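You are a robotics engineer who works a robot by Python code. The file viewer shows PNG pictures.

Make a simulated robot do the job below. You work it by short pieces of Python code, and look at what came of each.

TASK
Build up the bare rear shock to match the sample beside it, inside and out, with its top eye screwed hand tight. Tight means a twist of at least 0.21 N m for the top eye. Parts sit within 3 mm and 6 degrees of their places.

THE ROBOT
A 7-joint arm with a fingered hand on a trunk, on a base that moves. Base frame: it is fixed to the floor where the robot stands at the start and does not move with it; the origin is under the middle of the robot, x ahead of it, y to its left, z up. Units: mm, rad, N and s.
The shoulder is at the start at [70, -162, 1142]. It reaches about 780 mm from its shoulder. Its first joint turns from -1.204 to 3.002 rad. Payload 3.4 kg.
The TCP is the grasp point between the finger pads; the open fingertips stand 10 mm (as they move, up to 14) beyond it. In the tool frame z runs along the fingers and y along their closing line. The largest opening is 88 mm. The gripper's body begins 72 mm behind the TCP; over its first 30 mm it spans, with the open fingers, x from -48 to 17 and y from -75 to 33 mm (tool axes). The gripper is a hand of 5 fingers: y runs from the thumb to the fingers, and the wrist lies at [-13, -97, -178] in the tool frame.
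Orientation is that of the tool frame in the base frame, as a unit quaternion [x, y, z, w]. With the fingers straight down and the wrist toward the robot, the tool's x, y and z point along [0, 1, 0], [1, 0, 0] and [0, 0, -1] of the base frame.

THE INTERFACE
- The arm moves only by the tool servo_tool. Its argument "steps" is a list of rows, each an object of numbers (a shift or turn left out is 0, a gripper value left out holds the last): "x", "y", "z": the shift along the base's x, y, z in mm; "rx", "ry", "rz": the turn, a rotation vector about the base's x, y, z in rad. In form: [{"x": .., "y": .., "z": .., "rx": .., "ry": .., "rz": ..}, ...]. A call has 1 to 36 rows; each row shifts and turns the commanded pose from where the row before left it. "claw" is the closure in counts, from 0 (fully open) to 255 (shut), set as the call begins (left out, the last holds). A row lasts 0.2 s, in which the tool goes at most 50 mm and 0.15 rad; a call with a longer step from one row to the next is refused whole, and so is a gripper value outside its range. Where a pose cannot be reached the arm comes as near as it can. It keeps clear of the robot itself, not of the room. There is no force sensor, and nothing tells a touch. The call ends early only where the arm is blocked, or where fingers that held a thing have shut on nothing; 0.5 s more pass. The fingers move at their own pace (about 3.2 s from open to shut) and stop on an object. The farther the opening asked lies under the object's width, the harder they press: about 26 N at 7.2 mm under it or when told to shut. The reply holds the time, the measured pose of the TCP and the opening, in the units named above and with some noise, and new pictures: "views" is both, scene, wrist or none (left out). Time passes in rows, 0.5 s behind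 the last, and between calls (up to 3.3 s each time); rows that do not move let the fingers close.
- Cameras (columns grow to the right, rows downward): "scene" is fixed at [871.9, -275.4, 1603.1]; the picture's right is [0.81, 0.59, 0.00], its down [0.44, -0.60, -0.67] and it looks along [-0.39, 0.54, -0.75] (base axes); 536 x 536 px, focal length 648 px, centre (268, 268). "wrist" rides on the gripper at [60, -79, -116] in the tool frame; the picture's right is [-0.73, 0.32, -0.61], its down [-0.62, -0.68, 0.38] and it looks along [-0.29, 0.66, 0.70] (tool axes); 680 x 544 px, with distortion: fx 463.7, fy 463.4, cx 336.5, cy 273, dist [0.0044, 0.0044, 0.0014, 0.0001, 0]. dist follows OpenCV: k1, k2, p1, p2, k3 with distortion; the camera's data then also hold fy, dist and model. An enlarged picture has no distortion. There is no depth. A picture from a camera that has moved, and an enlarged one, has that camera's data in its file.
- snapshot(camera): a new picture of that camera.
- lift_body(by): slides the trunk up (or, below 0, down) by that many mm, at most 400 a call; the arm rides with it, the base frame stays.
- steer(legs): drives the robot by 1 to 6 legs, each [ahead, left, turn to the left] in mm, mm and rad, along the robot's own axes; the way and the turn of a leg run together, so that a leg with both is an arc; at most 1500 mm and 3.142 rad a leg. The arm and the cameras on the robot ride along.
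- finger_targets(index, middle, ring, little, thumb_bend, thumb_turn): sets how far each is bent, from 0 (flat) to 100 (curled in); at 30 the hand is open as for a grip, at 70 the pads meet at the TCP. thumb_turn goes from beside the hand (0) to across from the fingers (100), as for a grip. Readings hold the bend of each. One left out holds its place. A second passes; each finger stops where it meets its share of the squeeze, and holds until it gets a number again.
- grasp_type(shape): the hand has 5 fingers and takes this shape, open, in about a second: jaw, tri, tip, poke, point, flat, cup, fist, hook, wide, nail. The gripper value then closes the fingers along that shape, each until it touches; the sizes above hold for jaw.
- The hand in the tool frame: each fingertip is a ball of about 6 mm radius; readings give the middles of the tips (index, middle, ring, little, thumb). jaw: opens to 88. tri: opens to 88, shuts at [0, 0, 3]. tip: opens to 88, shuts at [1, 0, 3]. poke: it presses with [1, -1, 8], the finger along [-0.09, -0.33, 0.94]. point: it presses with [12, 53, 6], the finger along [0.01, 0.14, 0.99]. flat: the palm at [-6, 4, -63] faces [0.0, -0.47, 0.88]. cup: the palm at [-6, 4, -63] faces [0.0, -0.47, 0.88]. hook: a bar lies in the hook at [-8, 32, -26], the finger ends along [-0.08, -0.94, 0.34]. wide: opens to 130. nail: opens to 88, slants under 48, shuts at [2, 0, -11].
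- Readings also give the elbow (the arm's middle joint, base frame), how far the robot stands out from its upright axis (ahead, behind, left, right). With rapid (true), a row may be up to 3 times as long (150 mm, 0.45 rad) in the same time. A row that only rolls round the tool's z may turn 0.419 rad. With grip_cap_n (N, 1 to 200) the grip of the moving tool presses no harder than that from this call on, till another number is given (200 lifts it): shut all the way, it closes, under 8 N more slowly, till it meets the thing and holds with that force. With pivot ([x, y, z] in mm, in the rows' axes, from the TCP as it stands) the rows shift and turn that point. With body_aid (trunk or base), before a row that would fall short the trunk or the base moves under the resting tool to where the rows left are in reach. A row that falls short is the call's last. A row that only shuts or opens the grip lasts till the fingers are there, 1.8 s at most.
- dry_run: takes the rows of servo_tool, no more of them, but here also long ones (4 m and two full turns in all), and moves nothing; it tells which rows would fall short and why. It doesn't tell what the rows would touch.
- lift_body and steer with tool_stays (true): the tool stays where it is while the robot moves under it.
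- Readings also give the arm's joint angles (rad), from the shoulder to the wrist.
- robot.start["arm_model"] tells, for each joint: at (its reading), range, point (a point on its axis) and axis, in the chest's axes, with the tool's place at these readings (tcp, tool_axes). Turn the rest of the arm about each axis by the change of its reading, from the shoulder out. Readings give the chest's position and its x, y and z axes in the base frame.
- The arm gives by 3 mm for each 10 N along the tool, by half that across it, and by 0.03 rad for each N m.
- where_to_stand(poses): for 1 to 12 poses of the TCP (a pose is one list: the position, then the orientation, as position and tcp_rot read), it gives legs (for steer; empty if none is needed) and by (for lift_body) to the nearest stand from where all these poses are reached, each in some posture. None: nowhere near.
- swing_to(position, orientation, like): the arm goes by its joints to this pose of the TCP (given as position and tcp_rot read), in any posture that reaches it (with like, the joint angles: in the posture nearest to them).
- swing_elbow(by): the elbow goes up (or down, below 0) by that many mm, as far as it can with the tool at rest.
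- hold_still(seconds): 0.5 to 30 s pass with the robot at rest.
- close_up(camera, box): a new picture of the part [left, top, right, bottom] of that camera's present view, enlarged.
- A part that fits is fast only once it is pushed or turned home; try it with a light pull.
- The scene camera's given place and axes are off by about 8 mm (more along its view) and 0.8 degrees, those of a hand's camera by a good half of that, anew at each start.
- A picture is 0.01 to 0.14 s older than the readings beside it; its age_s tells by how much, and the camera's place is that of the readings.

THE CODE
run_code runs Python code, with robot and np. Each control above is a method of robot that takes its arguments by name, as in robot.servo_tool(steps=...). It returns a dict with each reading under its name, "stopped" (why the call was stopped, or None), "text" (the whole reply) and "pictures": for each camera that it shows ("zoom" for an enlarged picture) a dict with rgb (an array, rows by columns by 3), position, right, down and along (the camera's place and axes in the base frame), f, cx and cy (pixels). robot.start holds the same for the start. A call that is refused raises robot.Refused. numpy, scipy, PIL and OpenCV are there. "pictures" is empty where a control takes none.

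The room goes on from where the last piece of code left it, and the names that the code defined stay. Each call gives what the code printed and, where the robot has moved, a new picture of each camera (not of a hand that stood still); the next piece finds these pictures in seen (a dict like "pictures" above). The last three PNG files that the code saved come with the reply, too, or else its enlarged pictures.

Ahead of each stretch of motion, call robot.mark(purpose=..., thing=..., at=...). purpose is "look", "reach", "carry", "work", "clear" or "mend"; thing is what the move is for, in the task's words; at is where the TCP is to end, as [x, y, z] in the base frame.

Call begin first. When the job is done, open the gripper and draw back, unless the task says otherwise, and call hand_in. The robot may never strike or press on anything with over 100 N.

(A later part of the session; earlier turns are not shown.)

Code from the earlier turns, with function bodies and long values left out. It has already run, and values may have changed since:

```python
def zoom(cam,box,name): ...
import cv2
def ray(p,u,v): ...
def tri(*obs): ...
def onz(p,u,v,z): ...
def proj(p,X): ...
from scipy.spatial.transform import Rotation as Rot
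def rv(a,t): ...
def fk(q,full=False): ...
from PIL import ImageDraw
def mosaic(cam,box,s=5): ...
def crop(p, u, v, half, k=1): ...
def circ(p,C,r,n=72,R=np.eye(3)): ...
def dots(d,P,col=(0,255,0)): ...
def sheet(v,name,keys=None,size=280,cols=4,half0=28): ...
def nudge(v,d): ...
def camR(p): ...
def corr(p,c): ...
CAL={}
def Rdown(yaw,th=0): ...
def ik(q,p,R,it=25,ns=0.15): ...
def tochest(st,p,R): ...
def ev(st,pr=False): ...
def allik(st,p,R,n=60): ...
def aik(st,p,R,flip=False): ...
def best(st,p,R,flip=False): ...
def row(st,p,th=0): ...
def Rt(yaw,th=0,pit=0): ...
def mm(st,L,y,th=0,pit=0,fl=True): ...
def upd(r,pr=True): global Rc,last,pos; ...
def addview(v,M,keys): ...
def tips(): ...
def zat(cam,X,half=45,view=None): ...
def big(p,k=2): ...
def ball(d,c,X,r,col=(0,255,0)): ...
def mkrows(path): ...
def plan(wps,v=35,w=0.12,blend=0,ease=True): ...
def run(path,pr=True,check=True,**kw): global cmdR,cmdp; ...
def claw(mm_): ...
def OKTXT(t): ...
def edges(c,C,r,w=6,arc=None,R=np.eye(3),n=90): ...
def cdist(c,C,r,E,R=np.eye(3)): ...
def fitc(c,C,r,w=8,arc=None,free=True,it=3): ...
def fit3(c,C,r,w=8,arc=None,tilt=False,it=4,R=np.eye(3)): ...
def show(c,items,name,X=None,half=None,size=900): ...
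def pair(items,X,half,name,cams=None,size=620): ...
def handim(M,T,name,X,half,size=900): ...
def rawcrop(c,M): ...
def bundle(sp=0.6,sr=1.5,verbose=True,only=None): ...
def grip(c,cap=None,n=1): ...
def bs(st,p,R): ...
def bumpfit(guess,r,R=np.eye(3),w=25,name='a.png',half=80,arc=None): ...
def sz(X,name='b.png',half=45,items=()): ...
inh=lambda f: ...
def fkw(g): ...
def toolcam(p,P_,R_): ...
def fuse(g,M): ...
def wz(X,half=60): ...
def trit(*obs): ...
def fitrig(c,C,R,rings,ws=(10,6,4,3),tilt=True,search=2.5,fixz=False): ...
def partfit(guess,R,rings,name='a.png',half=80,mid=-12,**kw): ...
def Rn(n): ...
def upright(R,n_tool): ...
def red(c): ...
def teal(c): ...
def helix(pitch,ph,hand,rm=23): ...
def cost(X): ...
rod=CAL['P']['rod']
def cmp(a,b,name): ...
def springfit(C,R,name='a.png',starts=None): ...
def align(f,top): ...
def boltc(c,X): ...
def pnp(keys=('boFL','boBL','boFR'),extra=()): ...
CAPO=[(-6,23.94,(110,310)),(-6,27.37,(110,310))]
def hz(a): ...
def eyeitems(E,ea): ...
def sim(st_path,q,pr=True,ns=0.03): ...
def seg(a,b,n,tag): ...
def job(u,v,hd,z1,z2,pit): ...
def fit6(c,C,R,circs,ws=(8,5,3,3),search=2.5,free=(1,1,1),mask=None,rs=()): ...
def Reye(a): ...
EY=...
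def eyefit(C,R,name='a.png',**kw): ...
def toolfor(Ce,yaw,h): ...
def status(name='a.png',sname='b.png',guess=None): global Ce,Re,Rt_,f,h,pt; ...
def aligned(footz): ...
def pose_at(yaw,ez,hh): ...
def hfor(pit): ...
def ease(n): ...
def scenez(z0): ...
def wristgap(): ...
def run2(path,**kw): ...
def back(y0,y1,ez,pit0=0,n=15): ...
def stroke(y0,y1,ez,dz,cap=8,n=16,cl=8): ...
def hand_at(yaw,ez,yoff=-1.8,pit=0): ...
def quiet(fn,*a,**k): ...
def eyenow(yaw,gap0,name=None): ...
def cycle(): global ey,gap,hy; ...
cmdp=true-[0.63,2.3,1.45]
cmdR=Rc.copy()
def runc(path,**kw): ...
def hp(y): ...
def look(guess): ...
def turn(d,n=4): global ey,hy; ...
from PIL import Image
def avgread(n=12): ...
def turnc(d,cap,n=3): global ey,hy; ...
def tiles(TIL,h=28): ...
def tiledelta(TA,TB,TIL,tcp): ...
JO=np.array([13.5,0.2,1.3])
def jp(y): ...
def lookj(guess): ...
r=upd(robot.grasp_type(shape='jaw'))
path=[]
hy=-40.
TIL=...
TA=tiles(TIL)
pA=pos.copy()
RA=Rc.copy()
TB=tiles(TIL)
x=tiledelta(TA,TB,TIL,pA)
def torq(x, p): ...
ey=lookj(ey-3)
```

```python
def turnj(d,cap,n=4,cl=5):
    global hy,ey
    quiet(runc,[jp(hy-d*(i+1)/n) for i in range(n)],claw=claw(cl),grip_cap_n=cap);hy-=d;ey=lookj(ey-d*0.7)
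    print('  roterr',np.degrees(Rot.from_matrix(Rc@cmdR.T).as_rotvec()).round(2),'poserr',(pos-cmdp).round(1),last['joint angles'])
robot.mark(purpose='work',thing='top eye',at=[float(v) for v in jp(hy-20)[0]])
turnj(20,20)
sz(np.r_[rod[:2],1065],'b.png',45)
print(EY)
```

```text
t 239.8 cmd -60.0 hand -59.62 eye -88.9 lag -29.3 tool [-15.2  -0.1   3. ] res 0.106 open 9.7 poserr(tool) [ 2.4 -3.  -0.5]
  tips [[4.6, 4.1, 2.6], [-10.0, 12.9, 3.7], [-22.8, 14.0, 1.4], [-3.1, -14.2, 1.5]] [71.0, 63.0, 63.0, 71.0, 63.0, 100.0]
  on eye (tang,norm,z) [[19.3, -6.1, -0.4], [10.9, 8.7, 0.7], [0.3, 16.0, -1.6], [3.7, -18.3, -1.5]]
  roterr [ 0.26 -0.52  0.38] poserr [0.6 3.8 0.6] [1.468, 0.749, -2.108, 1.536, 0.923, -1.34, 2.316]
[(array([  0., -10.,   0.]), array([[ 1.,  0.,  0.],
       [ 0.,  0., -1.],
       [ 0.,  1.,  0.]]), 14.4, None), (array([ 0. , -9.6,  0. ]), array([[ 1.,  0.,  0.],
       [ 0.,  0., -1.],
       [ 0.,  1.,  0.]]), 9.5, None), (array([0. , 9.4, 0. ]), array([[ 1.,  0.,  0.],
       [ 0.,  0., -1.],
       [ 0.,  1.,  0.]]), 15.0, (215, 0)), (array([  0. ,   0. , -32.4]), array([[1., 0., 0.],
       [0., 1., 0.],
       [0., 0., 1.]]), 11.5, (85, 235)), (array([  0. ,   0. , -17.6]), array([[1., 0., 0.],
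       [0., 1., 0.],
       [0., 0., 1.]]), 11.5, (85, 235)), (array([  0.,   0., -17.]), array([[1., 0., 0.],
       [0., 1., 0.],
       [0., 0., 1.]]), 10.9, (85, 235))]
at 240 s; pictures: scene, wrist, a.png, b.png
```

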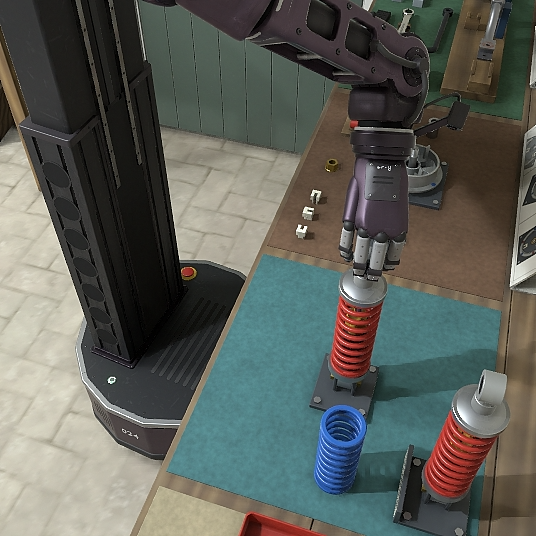

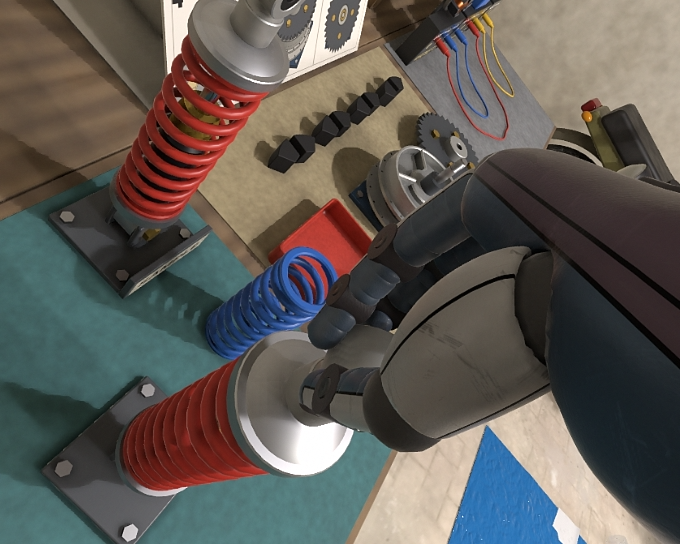

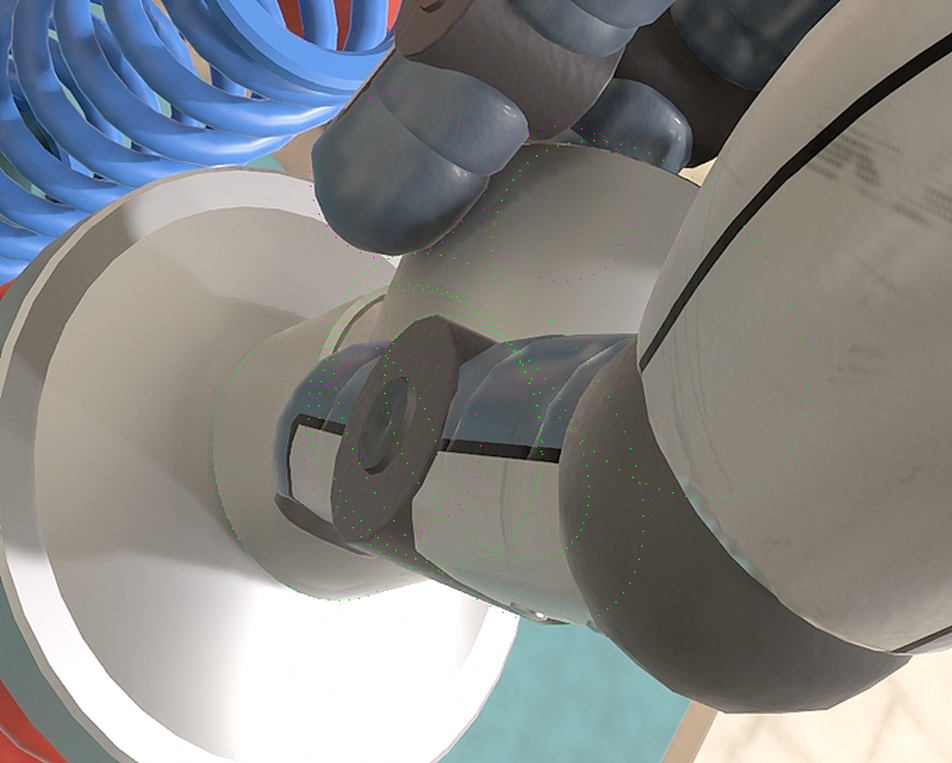

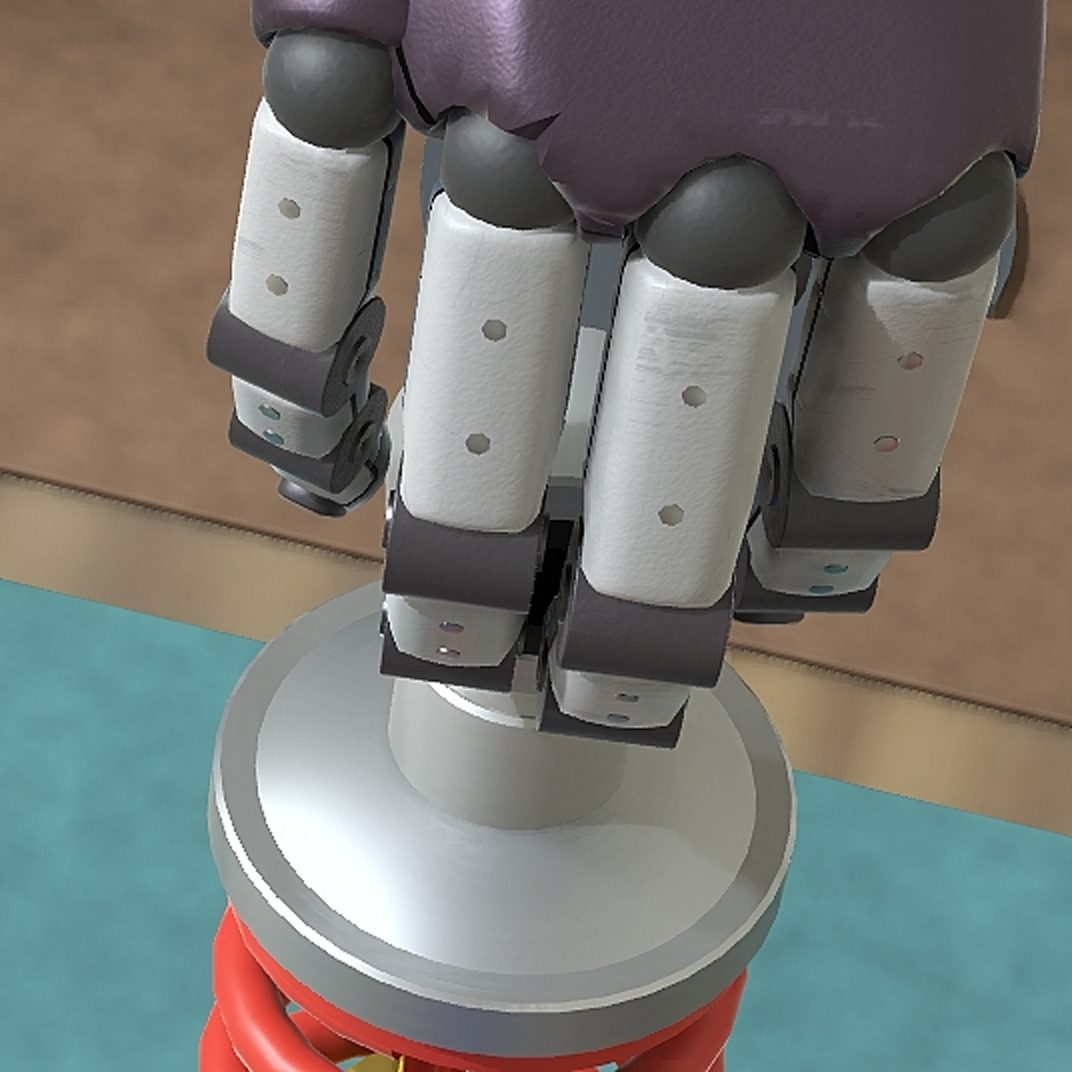

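```python
print(CAPO if 'CAPO' in globals() else None)
from scipy.spatial import ConvexHull
def eyesil(c,C,yaw):
    R=Reye(yaw);Q=EY[0][1]
    P=np.vstack([circ(c,C+R@np.array([0,y_,0]),r_,120,R@Q) for y_,r_ in((-10,14.4),(-9.4,15),(9.4,15),(10,14.4))])
    Hh=P[ConvexHull(P).vertices];Hh=np.r_[Hh,Hh[:1]];s=np.r_[0,np.cumsum(np.linalg.norm(np.diff(Hh,axis=0),axis=1))];t=np.linspace(0,s[-1],300,endpoint=False)
    S=np.c_[np.interp(t,s,Hh[:,0]),np.interp(t,s,Hh[:,1])]
    sg=-1 if (c['position']-C)@R[:,1]<0 else 1
    return [S,circ(c,C+R@np.array([0,sg*10,0]),14.4,200,R@Q),circ(c,C+R@np.array([0,sg*9.6,0]),9.5,130,R@Q)]
def yawscan(c,C,ys,name,sh=0.6):
    img=cv2.GaussianBlur(c['rgb'].astype(np.float32),(0,0),1.0);gx=cv2.Sobel(img,-1,1,0)/8;gy=cv2.Sobel(img,-1,0,1)/8
    k=c['f']/((C-c['position'])@c['along']);g=np.arange(-int(sh*k),int(sh*k)+1);G=np.stack(np.meshgrid(g,g),-1).reshape(-1,2);out=[]
    for y in ys:
        L=eyesil(c,C,y);P=np.vstack(L);T=np.vstack([np.roll(a,-1,0)-np.roll(a,1,0) for a in L]);T/=np.linalg.norm(T,axis=1)[:,None]
        Q=np.round(P[None]+G[:,None]).astype(int);j=np.clip(Q[...,0],0,img.shape[1]-1);i=np.clip(Q[...,1],0,img.shape[0]-1)
        a=np.linalg.norm(gx[i,j]*T[None,:,1:2]-gy[i,j]*T[None,:,0:1],axis=-1);b=np.linalg.norm(gx[i,j]*T[None,:,0:1]+gy[i,j]*T[None,:,1:2],axis=-1)
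        sc=np.sqrt(np.clip(a-3*b,0,12)).sum(1);out.append((sc.max(),y,*G[sc.argmax()]))
    out=np.array(out);b=out[out[:,0].argmax()]
    print('best yaw',b[1],'shift mm',(b[2:]/k).round(2),'scores',[(int(o[1]),int(o[0])) for o in out[::3]])
    I=Image.fromarray((255*(c['rgb']/255.)**0.7).astype(np.uint8));s=1.6;I=I.resize((int(I.width*s),int(I.height*s)),Image.LANCZOS);d=ImageDraw.Draw(I)
    for u,v in (np.vstack(eyesil(c,C,b[1]))[::3]+b[2:]+0.5)*s:d.ellipse([u-1,v-1,u+1,v+1],fill=(0,255,0))
    I.save(name);return b[1]
def eyeyaw(lo,hi,et=(-14.6,0,2.2)):
    C=pos+Rc@np.array(et);a=yawscan(quiet(wz,C,85),C,np.arange(lo,hi+.1,1),'a.png',1.5)
    C=np.r_[rod[:2],1069.0];b=yawscan(corr(zat('scene',C,45),CAL['S']),C,np.arange(lo,hi+.1,1),'b.png',0.3)
    return a,b
eyeyaw(-85,-45)
```

```text
[(-6, 23.94, (110, 310)), (-6, 27.37, (110, 310))]
best yaw -78.0 shift mm [0.1  1.14] scores [(-85, 317), (-82, 323), (-79, 344), (-76, 358), (-73, 336), (-70, 289), (-67, 263), (-64, 248), (-61, 236), (-58, 222), (-55, 193), (-52, 180), (-49, 179), (-46, 191)]
best yaw -62.0 shift mm [-0.18  0.  ] scores [(-85, 185), (-82, 196), (-79, 200), (-76, 209), (-73, 242), (-70, 284), (-67, 329), (-64, 391), (-61, 380), (-58, 336), (-55, 317), (-52, 315), (-49, 303), (-46, 325)]
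at 240 s; pictures: a.png, b.png
```

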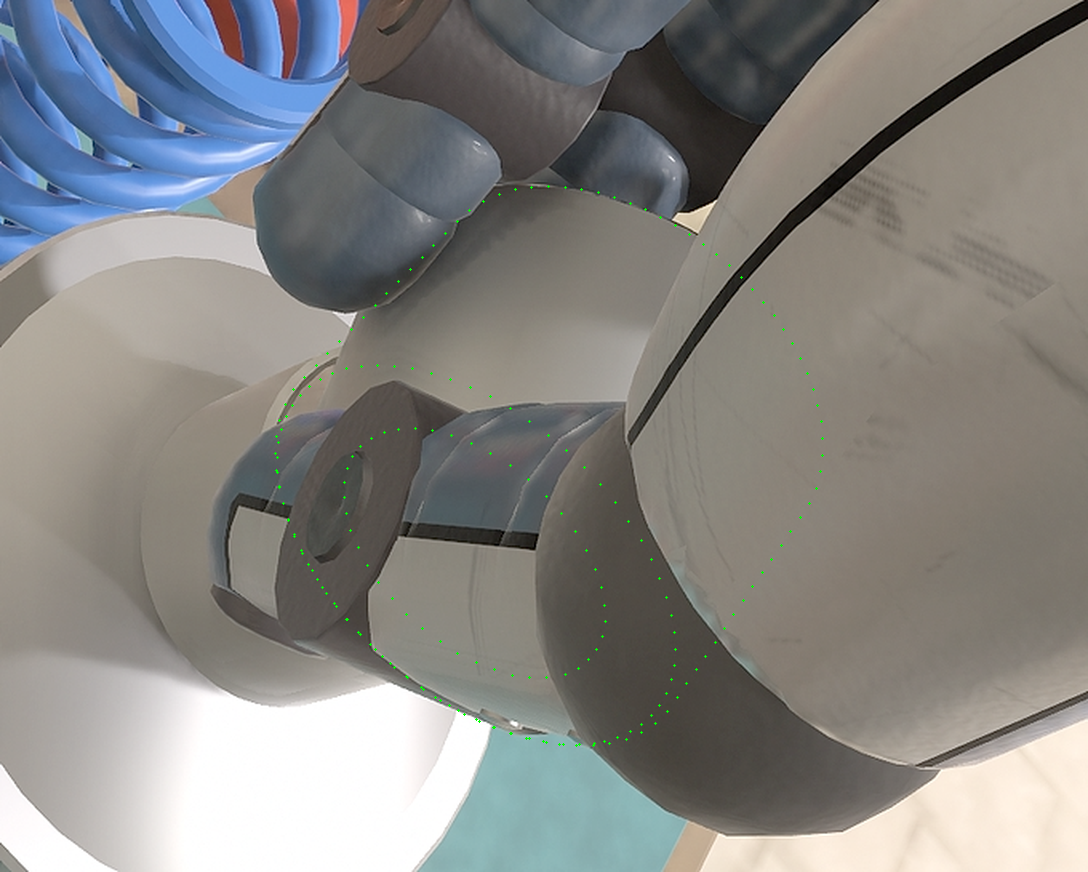

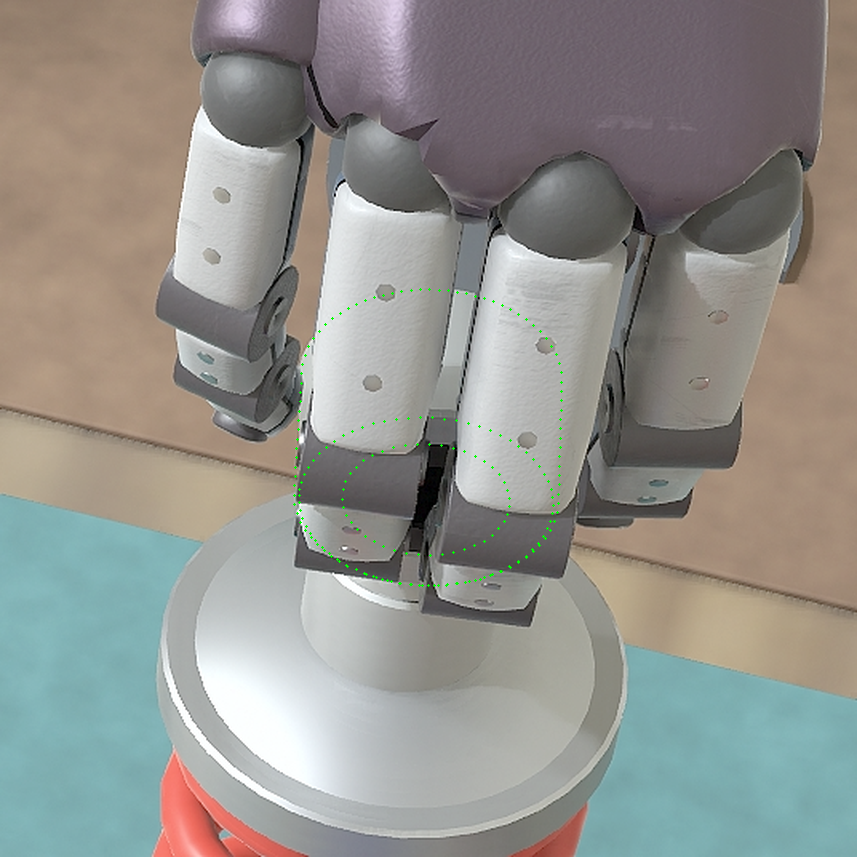

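```python
print(eyeyaw(-67,-52))
TIL={'bolt1':(63,468,812),'bolt2':(128,515,812),'bolt3':(140,388,812),'sb1':(67,216,812),'sb2':(122,275,812),'blk1':(290,155,815),'blk2':(380,95,815),'wood':(50,130,802),'tray':(320,215,830),'leads':(480,70,810),
     'tarp':(495,465,0),'tarp2':(490,512,0),'papers':(560,515,0),'floor':(620,40,0),'mat':(320,512,802),'blue':(215,335,810)}
TA=tiles(TIL);pA=pos.copy();RA=Rc.copy()
Image.fromarray(np.vstack([np.hstack([cv2.resize(TA[k]['rgb'],(150,120),interpolation=cv2.INTER_AREA) for k in list(TIL)[i:i+8]]) for i in(0,8)])).save('c.png')
```

```text
best yaw -67.0 shift mm [-0.62  0.52] scores [(-67, 264), (-64, 250), (-61, 236), (-58, 225), (-55, 190), (-52, 180)]
best yaw -62.0 shift mm [-0.18  0.  ] scores [(-67, 327), (-64, 389), (-61, 376), (-58, 340), (-55, 312), (-52, 307)]
(np.float64(-67.0), np.float64(-62.0))
at 240 s; pictures: a.png, b.png, c.png
```

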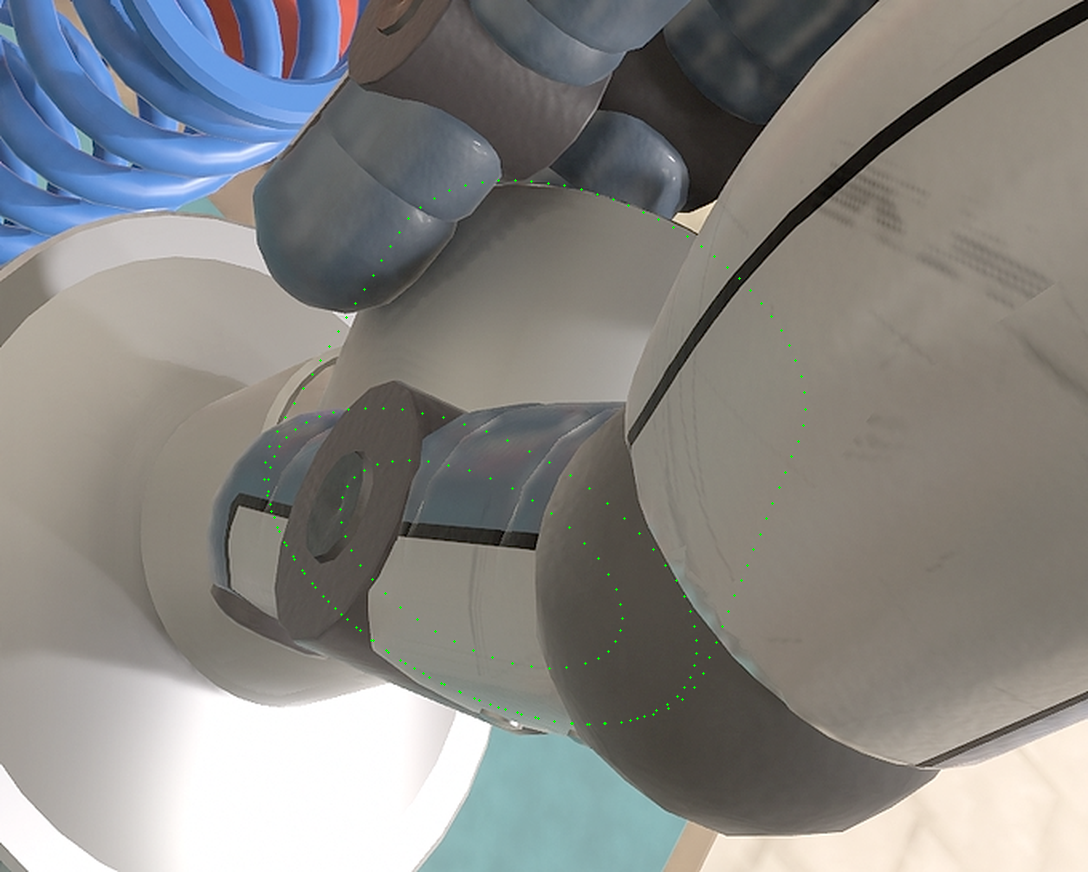

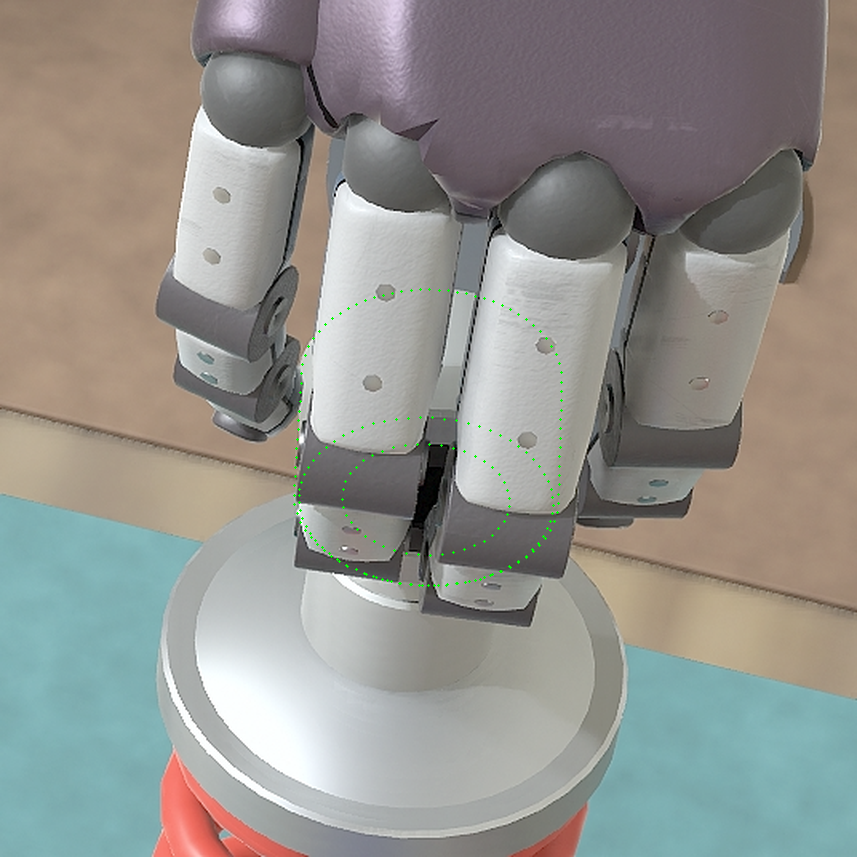

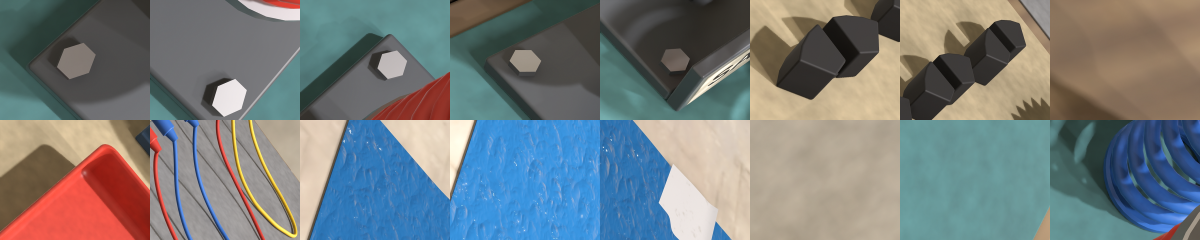

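```python
robot.mark(purpose='clear',thing='top eye',at=[float(v) for v in cmdp])
grip(claw(47))
TB=tiles(TIL)
x=tiledelta(TA,TB,TIL,pA)
print('readings',(pos-pA).round(1),np.degrees(Rot.from_matrix(Rc@RA.T).as_rotvec()).round(2))
print(torq(-x,np.r_[rod[:2],0]+Rc@[14.5,0.5,0]))
ey=lookj(-58)
sz(np.r_[rod[:2],1065],'b.png',45)
print(scenez(1069.1))
```

```text
t 241.2 pos [ 694.3  191.7 1070.3] rot [0.966, 0.258, 0.003, -0.001] gap 46.5 stopped None 
  q [1.466, 0.747, -2.11, 1.534, 0.927, -1.346, 2.318] chest [126.4, 388.3, 1441.3] base [124.4, 392.6, 0.194]
  tips [[5.1, 30.1, 3.2], [-9.0, 29.6, 3.0], [-23.0, 30.4, 0.0], [-35.6, 31.2, -11.5], [-0.5, -31.4, 2.0]] [48.0, 49.0, 48.0, 49.0, 50.0, 100.0]
shift mm [-1.25 -1.46  0.05] rot deg [-0.18   0.037 -0.369] res {'bolt1': np.float64(0.4), 'bolt2': np.float64(0.9), 'bolt3': np.float64(0.6), 'sb1': np.float64(0.3), 'sb2': np.float64(0.8), 'blk1': np.float64(0.4), 'blk2': np.float64(0.1), 'wood': np.float64(0.2), 'tray': np.float64(0.4), 'leads': np.float64(0.5), 'tarp': np.float64(2.0), 'tarp2': np.float64(0.6), 'papers': np.float64(0.7), 'floor': np.float64(0.5), 'mat': np.float64(0.1), 'blue': np.float64(0.7)}
readings [-0.9 -1.4 -0.3] [-0.06  0.22 -0.47]
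(np.float64(0.2825104132274949), np.float64(0.21440732065908985), array([-8.4, -9.7,  0.2]))
t 241.2 cmd -60.0 hand -60.09 eye -58.2 lag 1.9 tool [-12.8  -1.3   1. ] res 0.027 open 46.5 poserr(tool) [ 0.9 -2.2 -0.3]
  tips [[5.1, 30.1, 3.2], [-9.0, 29.6, 3.0], [-23.0, 30.4, 0.0], [-0.5, -31.4, 2.0]] [48.0, 49.0, 48.0, 49.0, 50.0, 100.0]
  on eye (tang,norm,z) [[16.9, 31.9, 2.2], [2.8, 31.0, 2.0], [-11.2, 31.3, -1.0], [13.3, -29.7, 1.0]]
[(np.float64(-0.05), np.float64(0.09), 0.289, 65)]
at 241 s; pictures: scene, wrist, a.png, b.png
```

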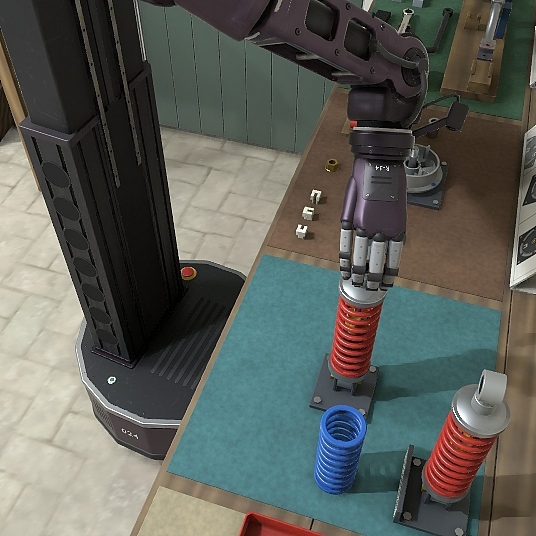

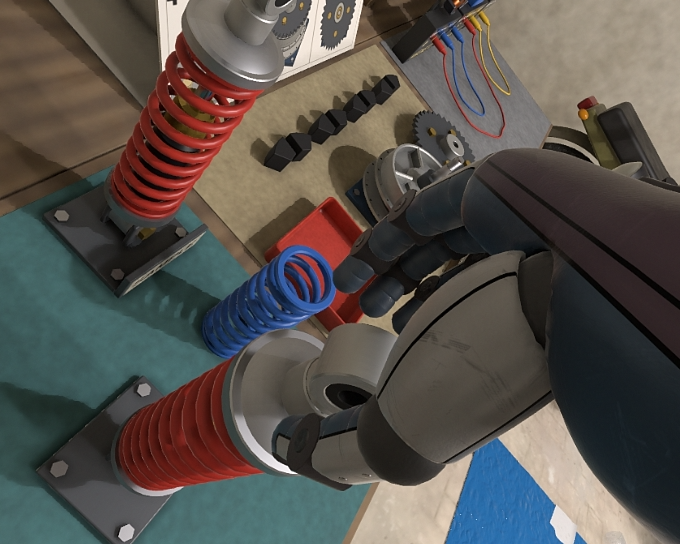

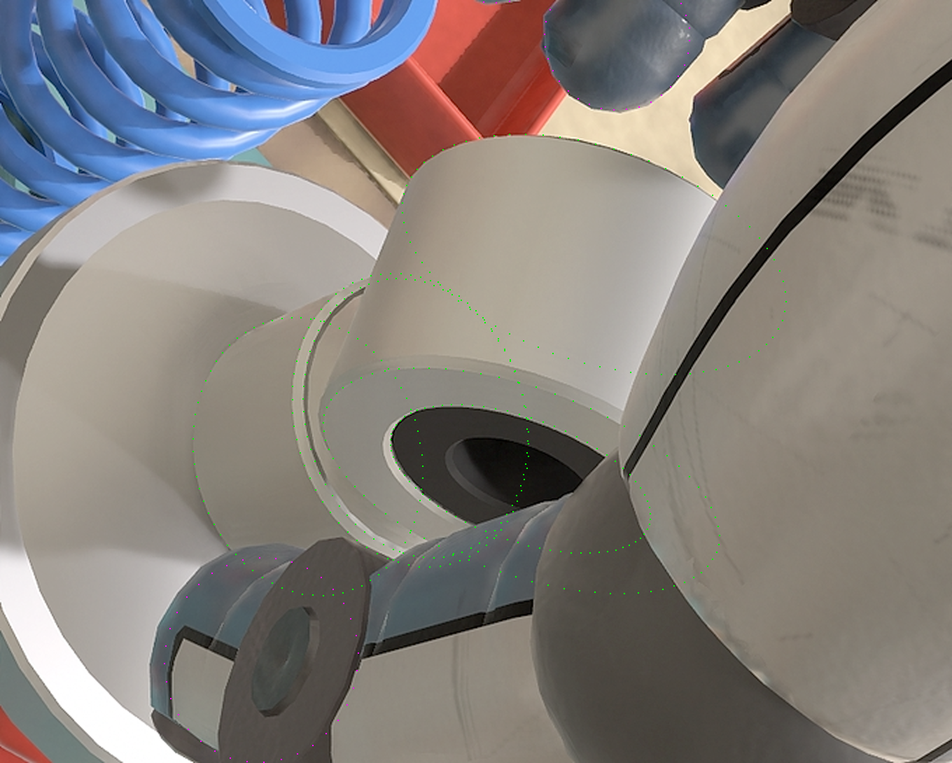

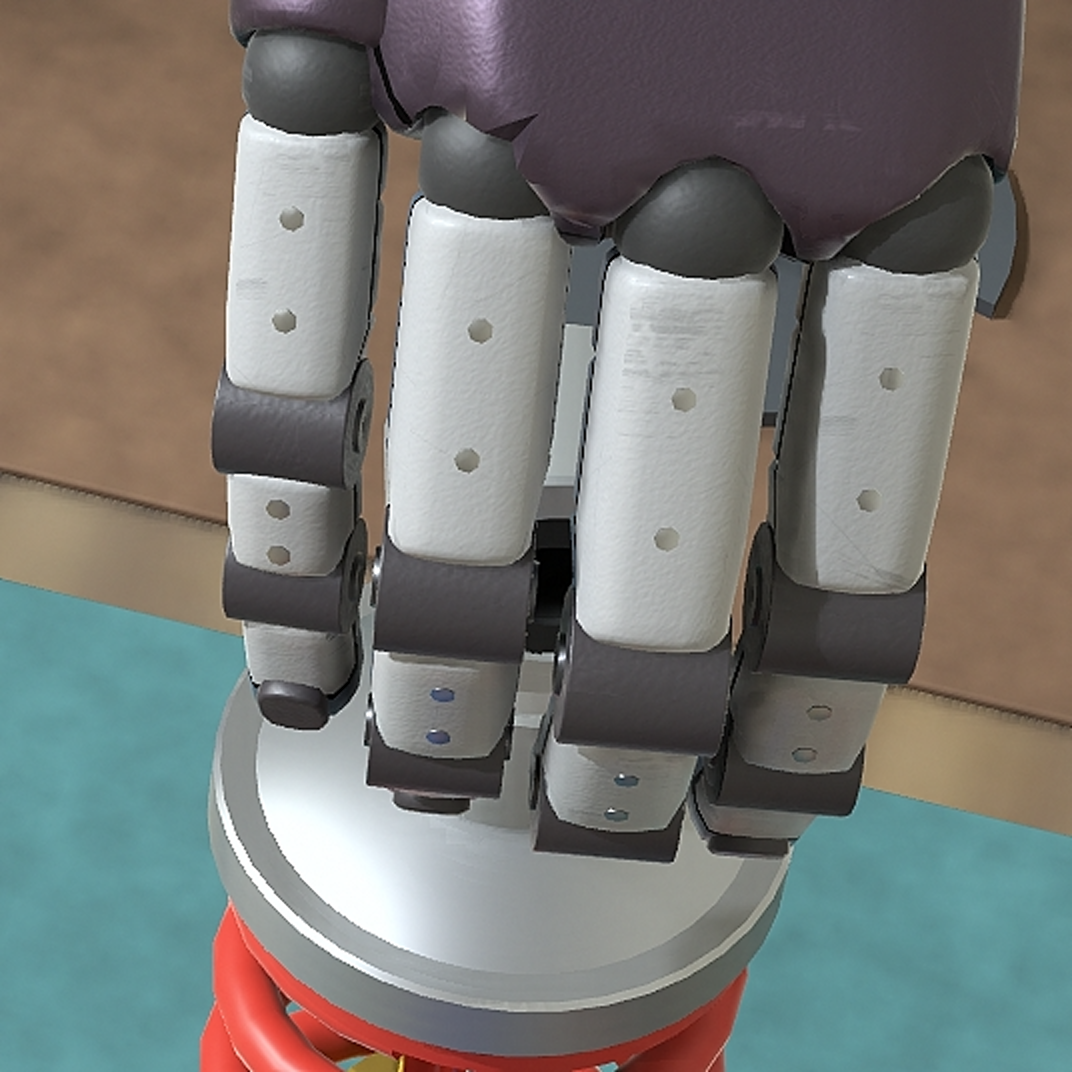

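```python
TU=TB;pU=pos.copy();RU=Rc.copy()
robot.mark(purpose='work',thing='top eye',at=[float(v) for v in cmdp])
r=upd(robot.finger_targets(ring=74,thumb_bend=74));print(r['text'])
TL=tiles(TIL)
x=tiledelta(TU,TL,TIL,pU)
print('readings',(pos-pU).round(1),np.degrees(Rot.from_matrix(Rc@RU.T).as_rotvec()).round(2))
t_=torq(x,np.r_[rod[:2],0]+Rc@[13,1,0]);print(t_,'F tool',(Rc.T@t_[2]).round(1))
ey=lookj(-62)
sz(np.r_[rod[:2],1065],'b.png',45)
```

```text
t 242.4 pos [ 696.4  190.5 1071.8] rot [0.966, 0.26, 0.004, -0.001] gap 2.2 stopped None 
  q [1.468, 0.749, -2.11, 1.534, 0.923, -1.344, 2.316] chest [127.7, 385.9, 1440.8] base [124.5, 392.6, 0.194]
clock: 242.4
position: [696.4, 190.5, 1071.8]
tcp_rot: [0.966, 0.26, 0.004, -0.001]
finger_gap: 2.2
shape: fingers
bend: [49.0, 49.0, 66.0, 49.0, 83.0, 100.0]
fingertips: [[4.8, 29.0, 2.6], [-9.0, 29.6, 3.0], [-24.1, 12.3, -0.9], [-35.6, 31.2, -11.5], [2.7, 17.2, -8.4]]
joint angles: [1.468, 0.749, -2.11, 1.534, 0.923, -1.344, 2.316]
elbow: [497.0, 102.8, 1400.1]
trunk travel left (down, up): [-926.0, 14.0]
robot x, y, heading: [124.5, 392.6, 0.194]
stands out: [564.0, 261.0, 261.0, 433.0]
chest position: [127.7, 385.9, 1440.8]
chest axes: [[0.9811, 0.1937, -0.0014], [-0.1937, 0.9811, 0.0027], [0.0019, -0.0024, 1.0]]
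shift mm [ 1.32 -1.91 -0.14] rot deg [-0.019 -0.032  0.093] res {'bolt1': np.float64(0.3), 'bolt2': np.float64(0.3), 'bolt3': np.float64(0.3), 'sb1': np.float64(0.3), 'sb2': np.float64(0.7), 'blk1': np.float64(0.1), 'blk2': np.float64(0.1), 'wood': np.float64(1.1), 'tray': np.float64(0.8), 'leads': np.float64(0.9), 'tarp': np.float64(0.5), 'tarp2': np.float64(0.1), 'papers': np.float64(0.1), 'floor': np.float64(0.9), 'mat': np.float64(0.2), 'blue': np.float64(0.9)}
readings [ 2.1 -1.2  1.5] [ 0.03 -0.11  0.22]
(np.float64(-0.14463953107252742), np.float64(0.05424482867212212), array([-8.8, 12.7,  0.5])) F tool [ -1.2 -15.4  -0.5]
t 242.4 cmd -60.0 hand -59.87 eye -58.3 lag 1.6 tool [-13.6  -2.9   2.2] res 0.026 open 2.2 poserr(tool) [ 2.1 -0.1 -1.7]
  tips [[4.8, 29.0, 2.6], [-9.0, 29.6, 3.0], [-24.1, 12.3, -0.9], [2.7, 17.2, -8.4]] [49.0, 49.0, 66.0, 49.0, 83.0, 100.0]
  on eye (tang,norm,z) [[17.5, 32.4, 0.4], [3.6, 32.6, 0.8], [-11.0, 14.9, -3.1], [15.7, 20.5, -10.6]]
at 242 s; pictures: scene, wrist, a.png, b.png
```

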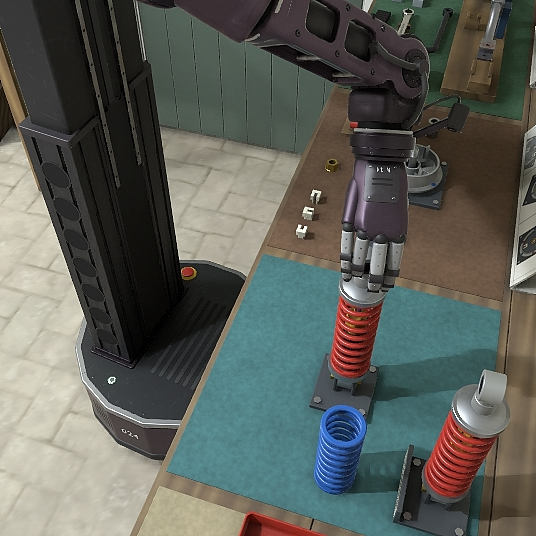

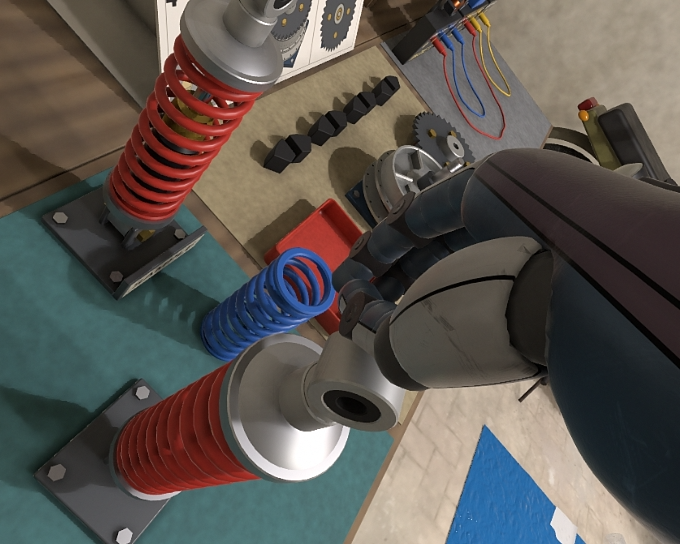

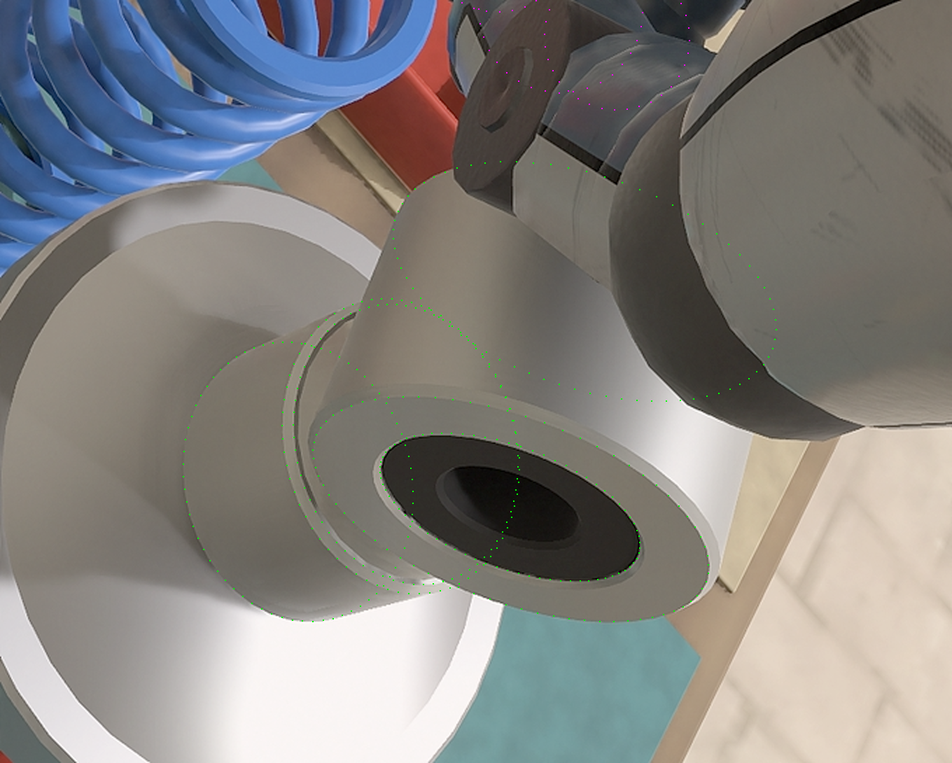

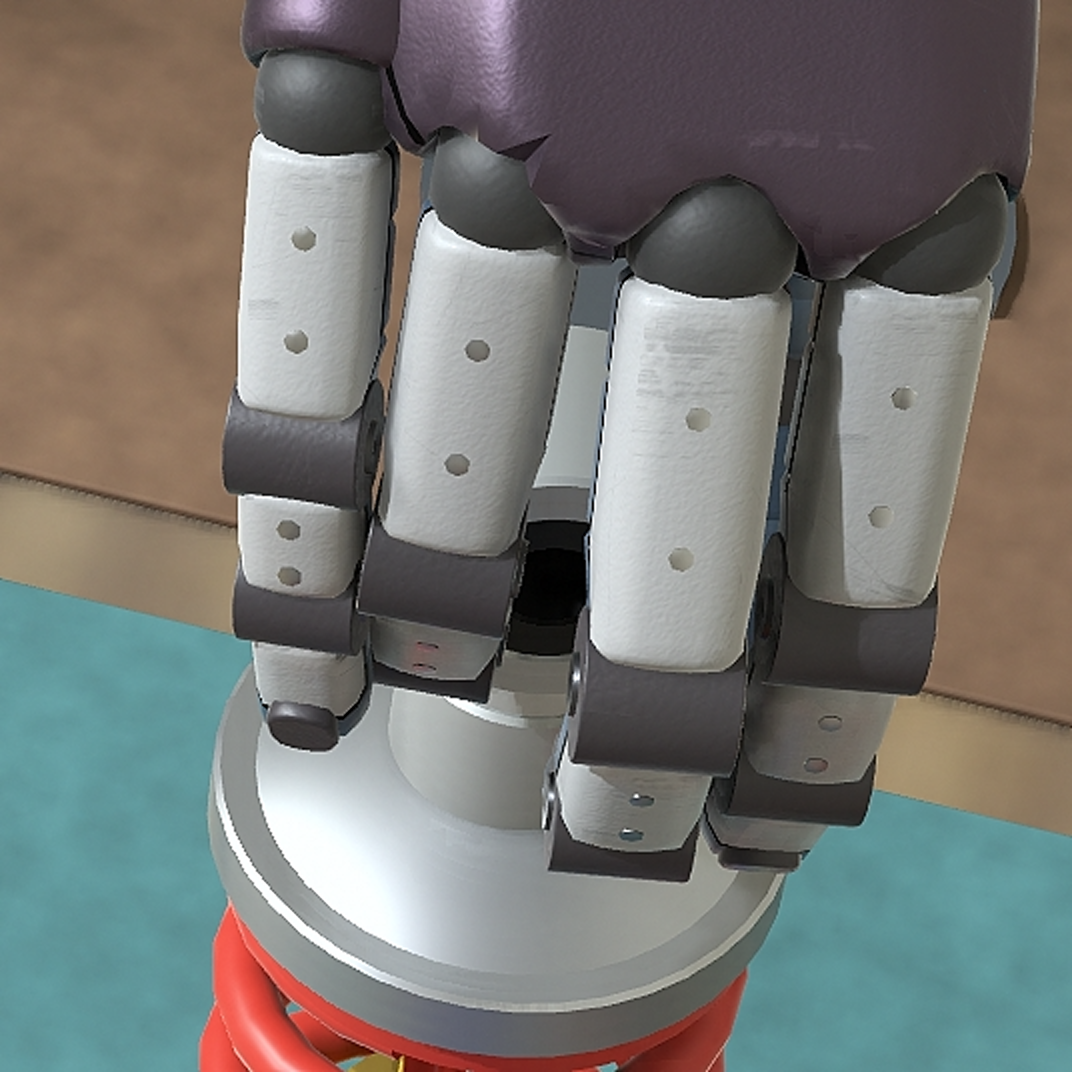

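```python
TL2=tiles(TIL)
x=tiledelta(TL,TL2,TIL,pU); x=tiledelta(TU,TL2,TIL,pU)
SZ1=zat('scene',np.r_[rod[:2],1085],60);print({a:b for a,b in SZ1.items() if a!='rgb'},[TL2[k]['age_s'] for k in TL2])
Image.fromarray(SZ1['rgb']).save('b.png')
Image.fromarray(robot.snapshot(camera='wrist')['pictures']['wrist']['rgb']).save('a.png')
print(robot.dry_run(steps=[dict(x=0.)])['text']); print(tips().round(1))
```

```text
shift mm [ 0.   -0.    0.01] rot deg [ 0.001  0.    -0.   ] res {'bolt1': np.float64(0.0), 'bolt2': np.float64(0.0), 'bolt3': np.float64(0.0), 'sb1': np.float64(0.0), 'sb2': np.float64(0.0), 'blk1': np.float64(0.0), 'blk2': np.float64(0.0), 'wood': np.float64(0.0), 'tray': np.float64(0.1), 'leads': np.float64(0.0), 'tarp': np.float64(0.0), 'tarp2': np.float64(0.0), 'papers': np.float64(0.0), 'floor': np.float64(0.1), 'mat': np.float64(0.1), 'blue': np.float64(0.0)}
shift mm [ 1.32 -1.91 -0.13] rot deg [-0.018 -0.031  0.093] res {'bolt1': np.float64(0.3), 'bolt2': np.float64(0.4), 'bolt3': np.float64(0.3), 'sb1': np.float64(0.3), 'sb2': np.float64(0.7), 'blk1': np.float64(0.1), 'blk2': np.float64(0.2), 'wood': np.float64(1.0), 'tray': np.float64(0.7), 'leads': np.float64(0.9), 'tarp': np.float64(0.5), 'tarp2': np.float64(0.1), 'papers': np.float64(0.1), 'floor': np.float64(0.8), 'mat': np.float64(0.4), 'blue': np.float64(0.9)}
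{'position': array([ 871.9, -275.4, 1603.1]), 'right': array([0.8101, 0.5863, 0.    ]), 'down': array([ 0.437 , -0.6037, -0.6668]), 'along': array([-0.3909,  0.5401, -0.7453]), 'f': 2894.3, 'cx': -178.7, 'cy': 339.5, 'age_s': 0.119} [0.034, 0.034, 0.034, 0.034, 0.034, 0.034, 0.034, 0.034, 0.034, 0.034, 0.034, 0.034, 0.034, 0.034, 0.034, 0.034]
every row is in reach
fingertips at the last pose, as now bent (base frame): [[713.0, 169.0, 1068.0], [702.0, 161.0, 1067.0], [680.0, 169.0, 1071.0], [679.0, 146.0, 1081.0], [705.0, 178.0, 1079.0]]
[[ 715.1  167.8 1069.2]
 [ 703.5  160.4 1068.7]
 [ 681.7  167.8 1072.5]
 [ 681.2  145.6 1083. ]
 [ 707.3  176.9 1080.2]]
at 242 s; pictures: scene, wrist, b.png, a.png
```

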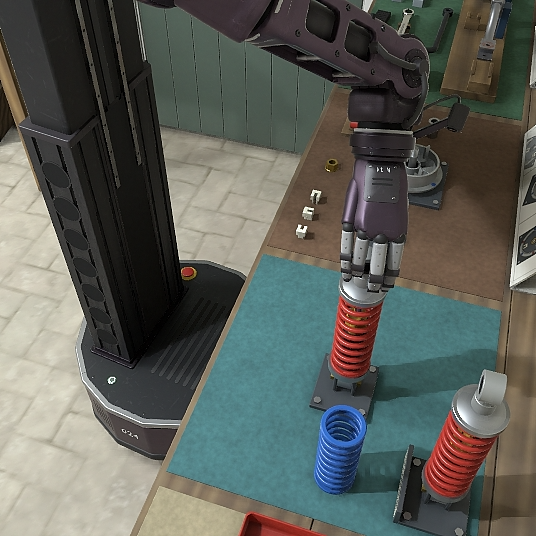

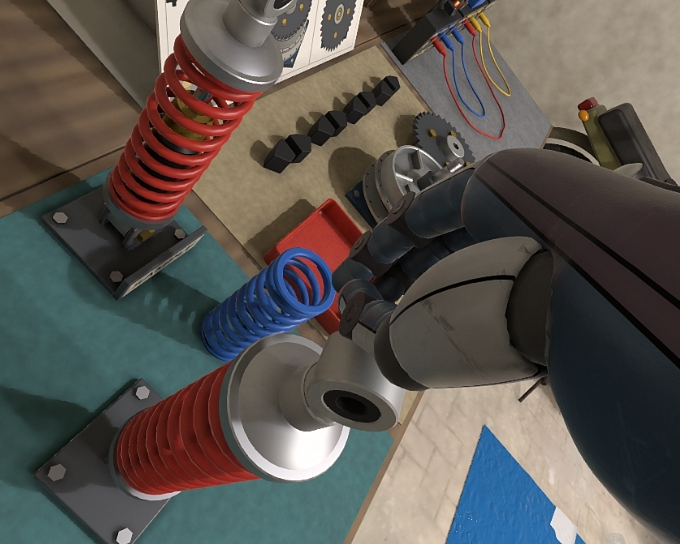

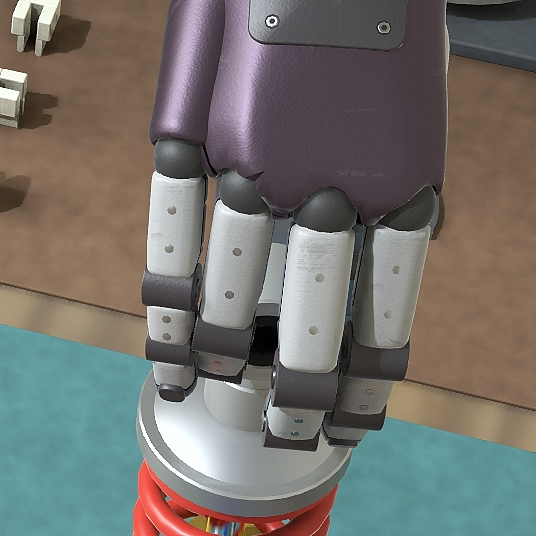

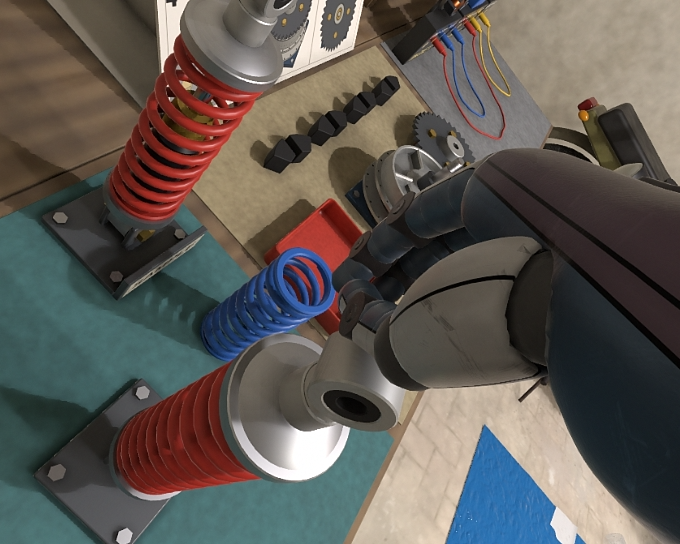

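```python
robot.mark(purpose='mend',thing='top eye',at=[float(v) for v in cmdp])
r=upd(robot.finger_targets(thumb_bend=50));print(r['fingertips'],r['bend'])
TL=tiles(TIL)
x=tiledelta(TU,TL,TIL,pU)
print('readings',(pos-pU).round(1),np.degrees(Rot.from_matrix(Rc@RU.T).as_rotvec()).round(2))
t_=torq(x,np.r_[rod[:2],0]+Rc@[13,1,0]);print(t_,'F tool',(Rc.T@t_[2]).round(1),'rot tool',(Rc.T@x[3:]).round(3))
ey=lookj(-60)
sz(np.r_[rod[:2],1065],'b.png',45)
```

```text
t 243.4 pos [ 696.7  184.6 1073.1] rot [0.966, 0.257, 0.005, 0.002] gap 10.5 stopped None 
  q [1.473, 0.752, -2.11, 1.532, 0.923, -1.351, 2.314] chest [128.7, 383.1, 1440.7] base [124.5, 392.5, 0.194]
[[4.8, 29.0, 2.6], [-9.0, 29.6, 3.0], [-22.4, 5.9, -3.3], [-35.6, 31.2, -11.5], [4.6, 5.2, -4.7]] [49.0, 49.0, 71.0, 49.0, 86.0, 100.0]
skip bolt1 0.8511031
skip bolt2 0.73009014
shift mm [ 3.93 -7.59  2.17] rot deg [-0.243 -0.317 -0.279] res {'bolt3': np.float64(0.8), 'sb1': np.float64(1.9), 'sb2': np.float64(1.8), 'blk1': np.float64(0.3), 'blk2': np.float64(0.7), 'wood': np.float64(3.0), 'tray': np.float64(4.6), 'leads': np.float64(3.8), 'tarp': np.float64(1.8), 'tarp2': np.float64(0.4), 'papers': np.float64(0.6), 'floor': np.float64(4.5), 'mat': np.float64(0.2), 'blue': np.float64(2.7)}
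readings [ 2.4 -7.1  2.8] [-0.27 -0.31 -0.11]
(np.float64(-0.9048549804545204), np.float64(-0.16229405345253461), array([-26.2,  50.6,  -7.2])) F tool [  2.3 -57.    6.9] rot tool [-0.371  0.152  0.277]
t 243.4 cmd -60.0 hand -60.21 eye -75.9 lag -15.7 tool [-13.4  -2.3   3.1] res 0.14 open 10.5 poserr(tool) [-0.5  5.1 -3. ]
  tips [[4.8, 29.0, 2.6], [-9.0, 29.6, 3.0], [-22.4, 5.9, -3.3], [4.6, 5.2, -4.7]] [49.0, 49.0, 71.0, 49.0, 86.0, 100.0]
  on eye (tang,norm,z) [[26.0, 25.2, -0.5], [12.8, 29.5, -0.1], [-6.5, 10.4, -6.4], [19.3, 2.4, -7.8]]
at 243 s; pictures: scene, wrist, a.png, b.png
```

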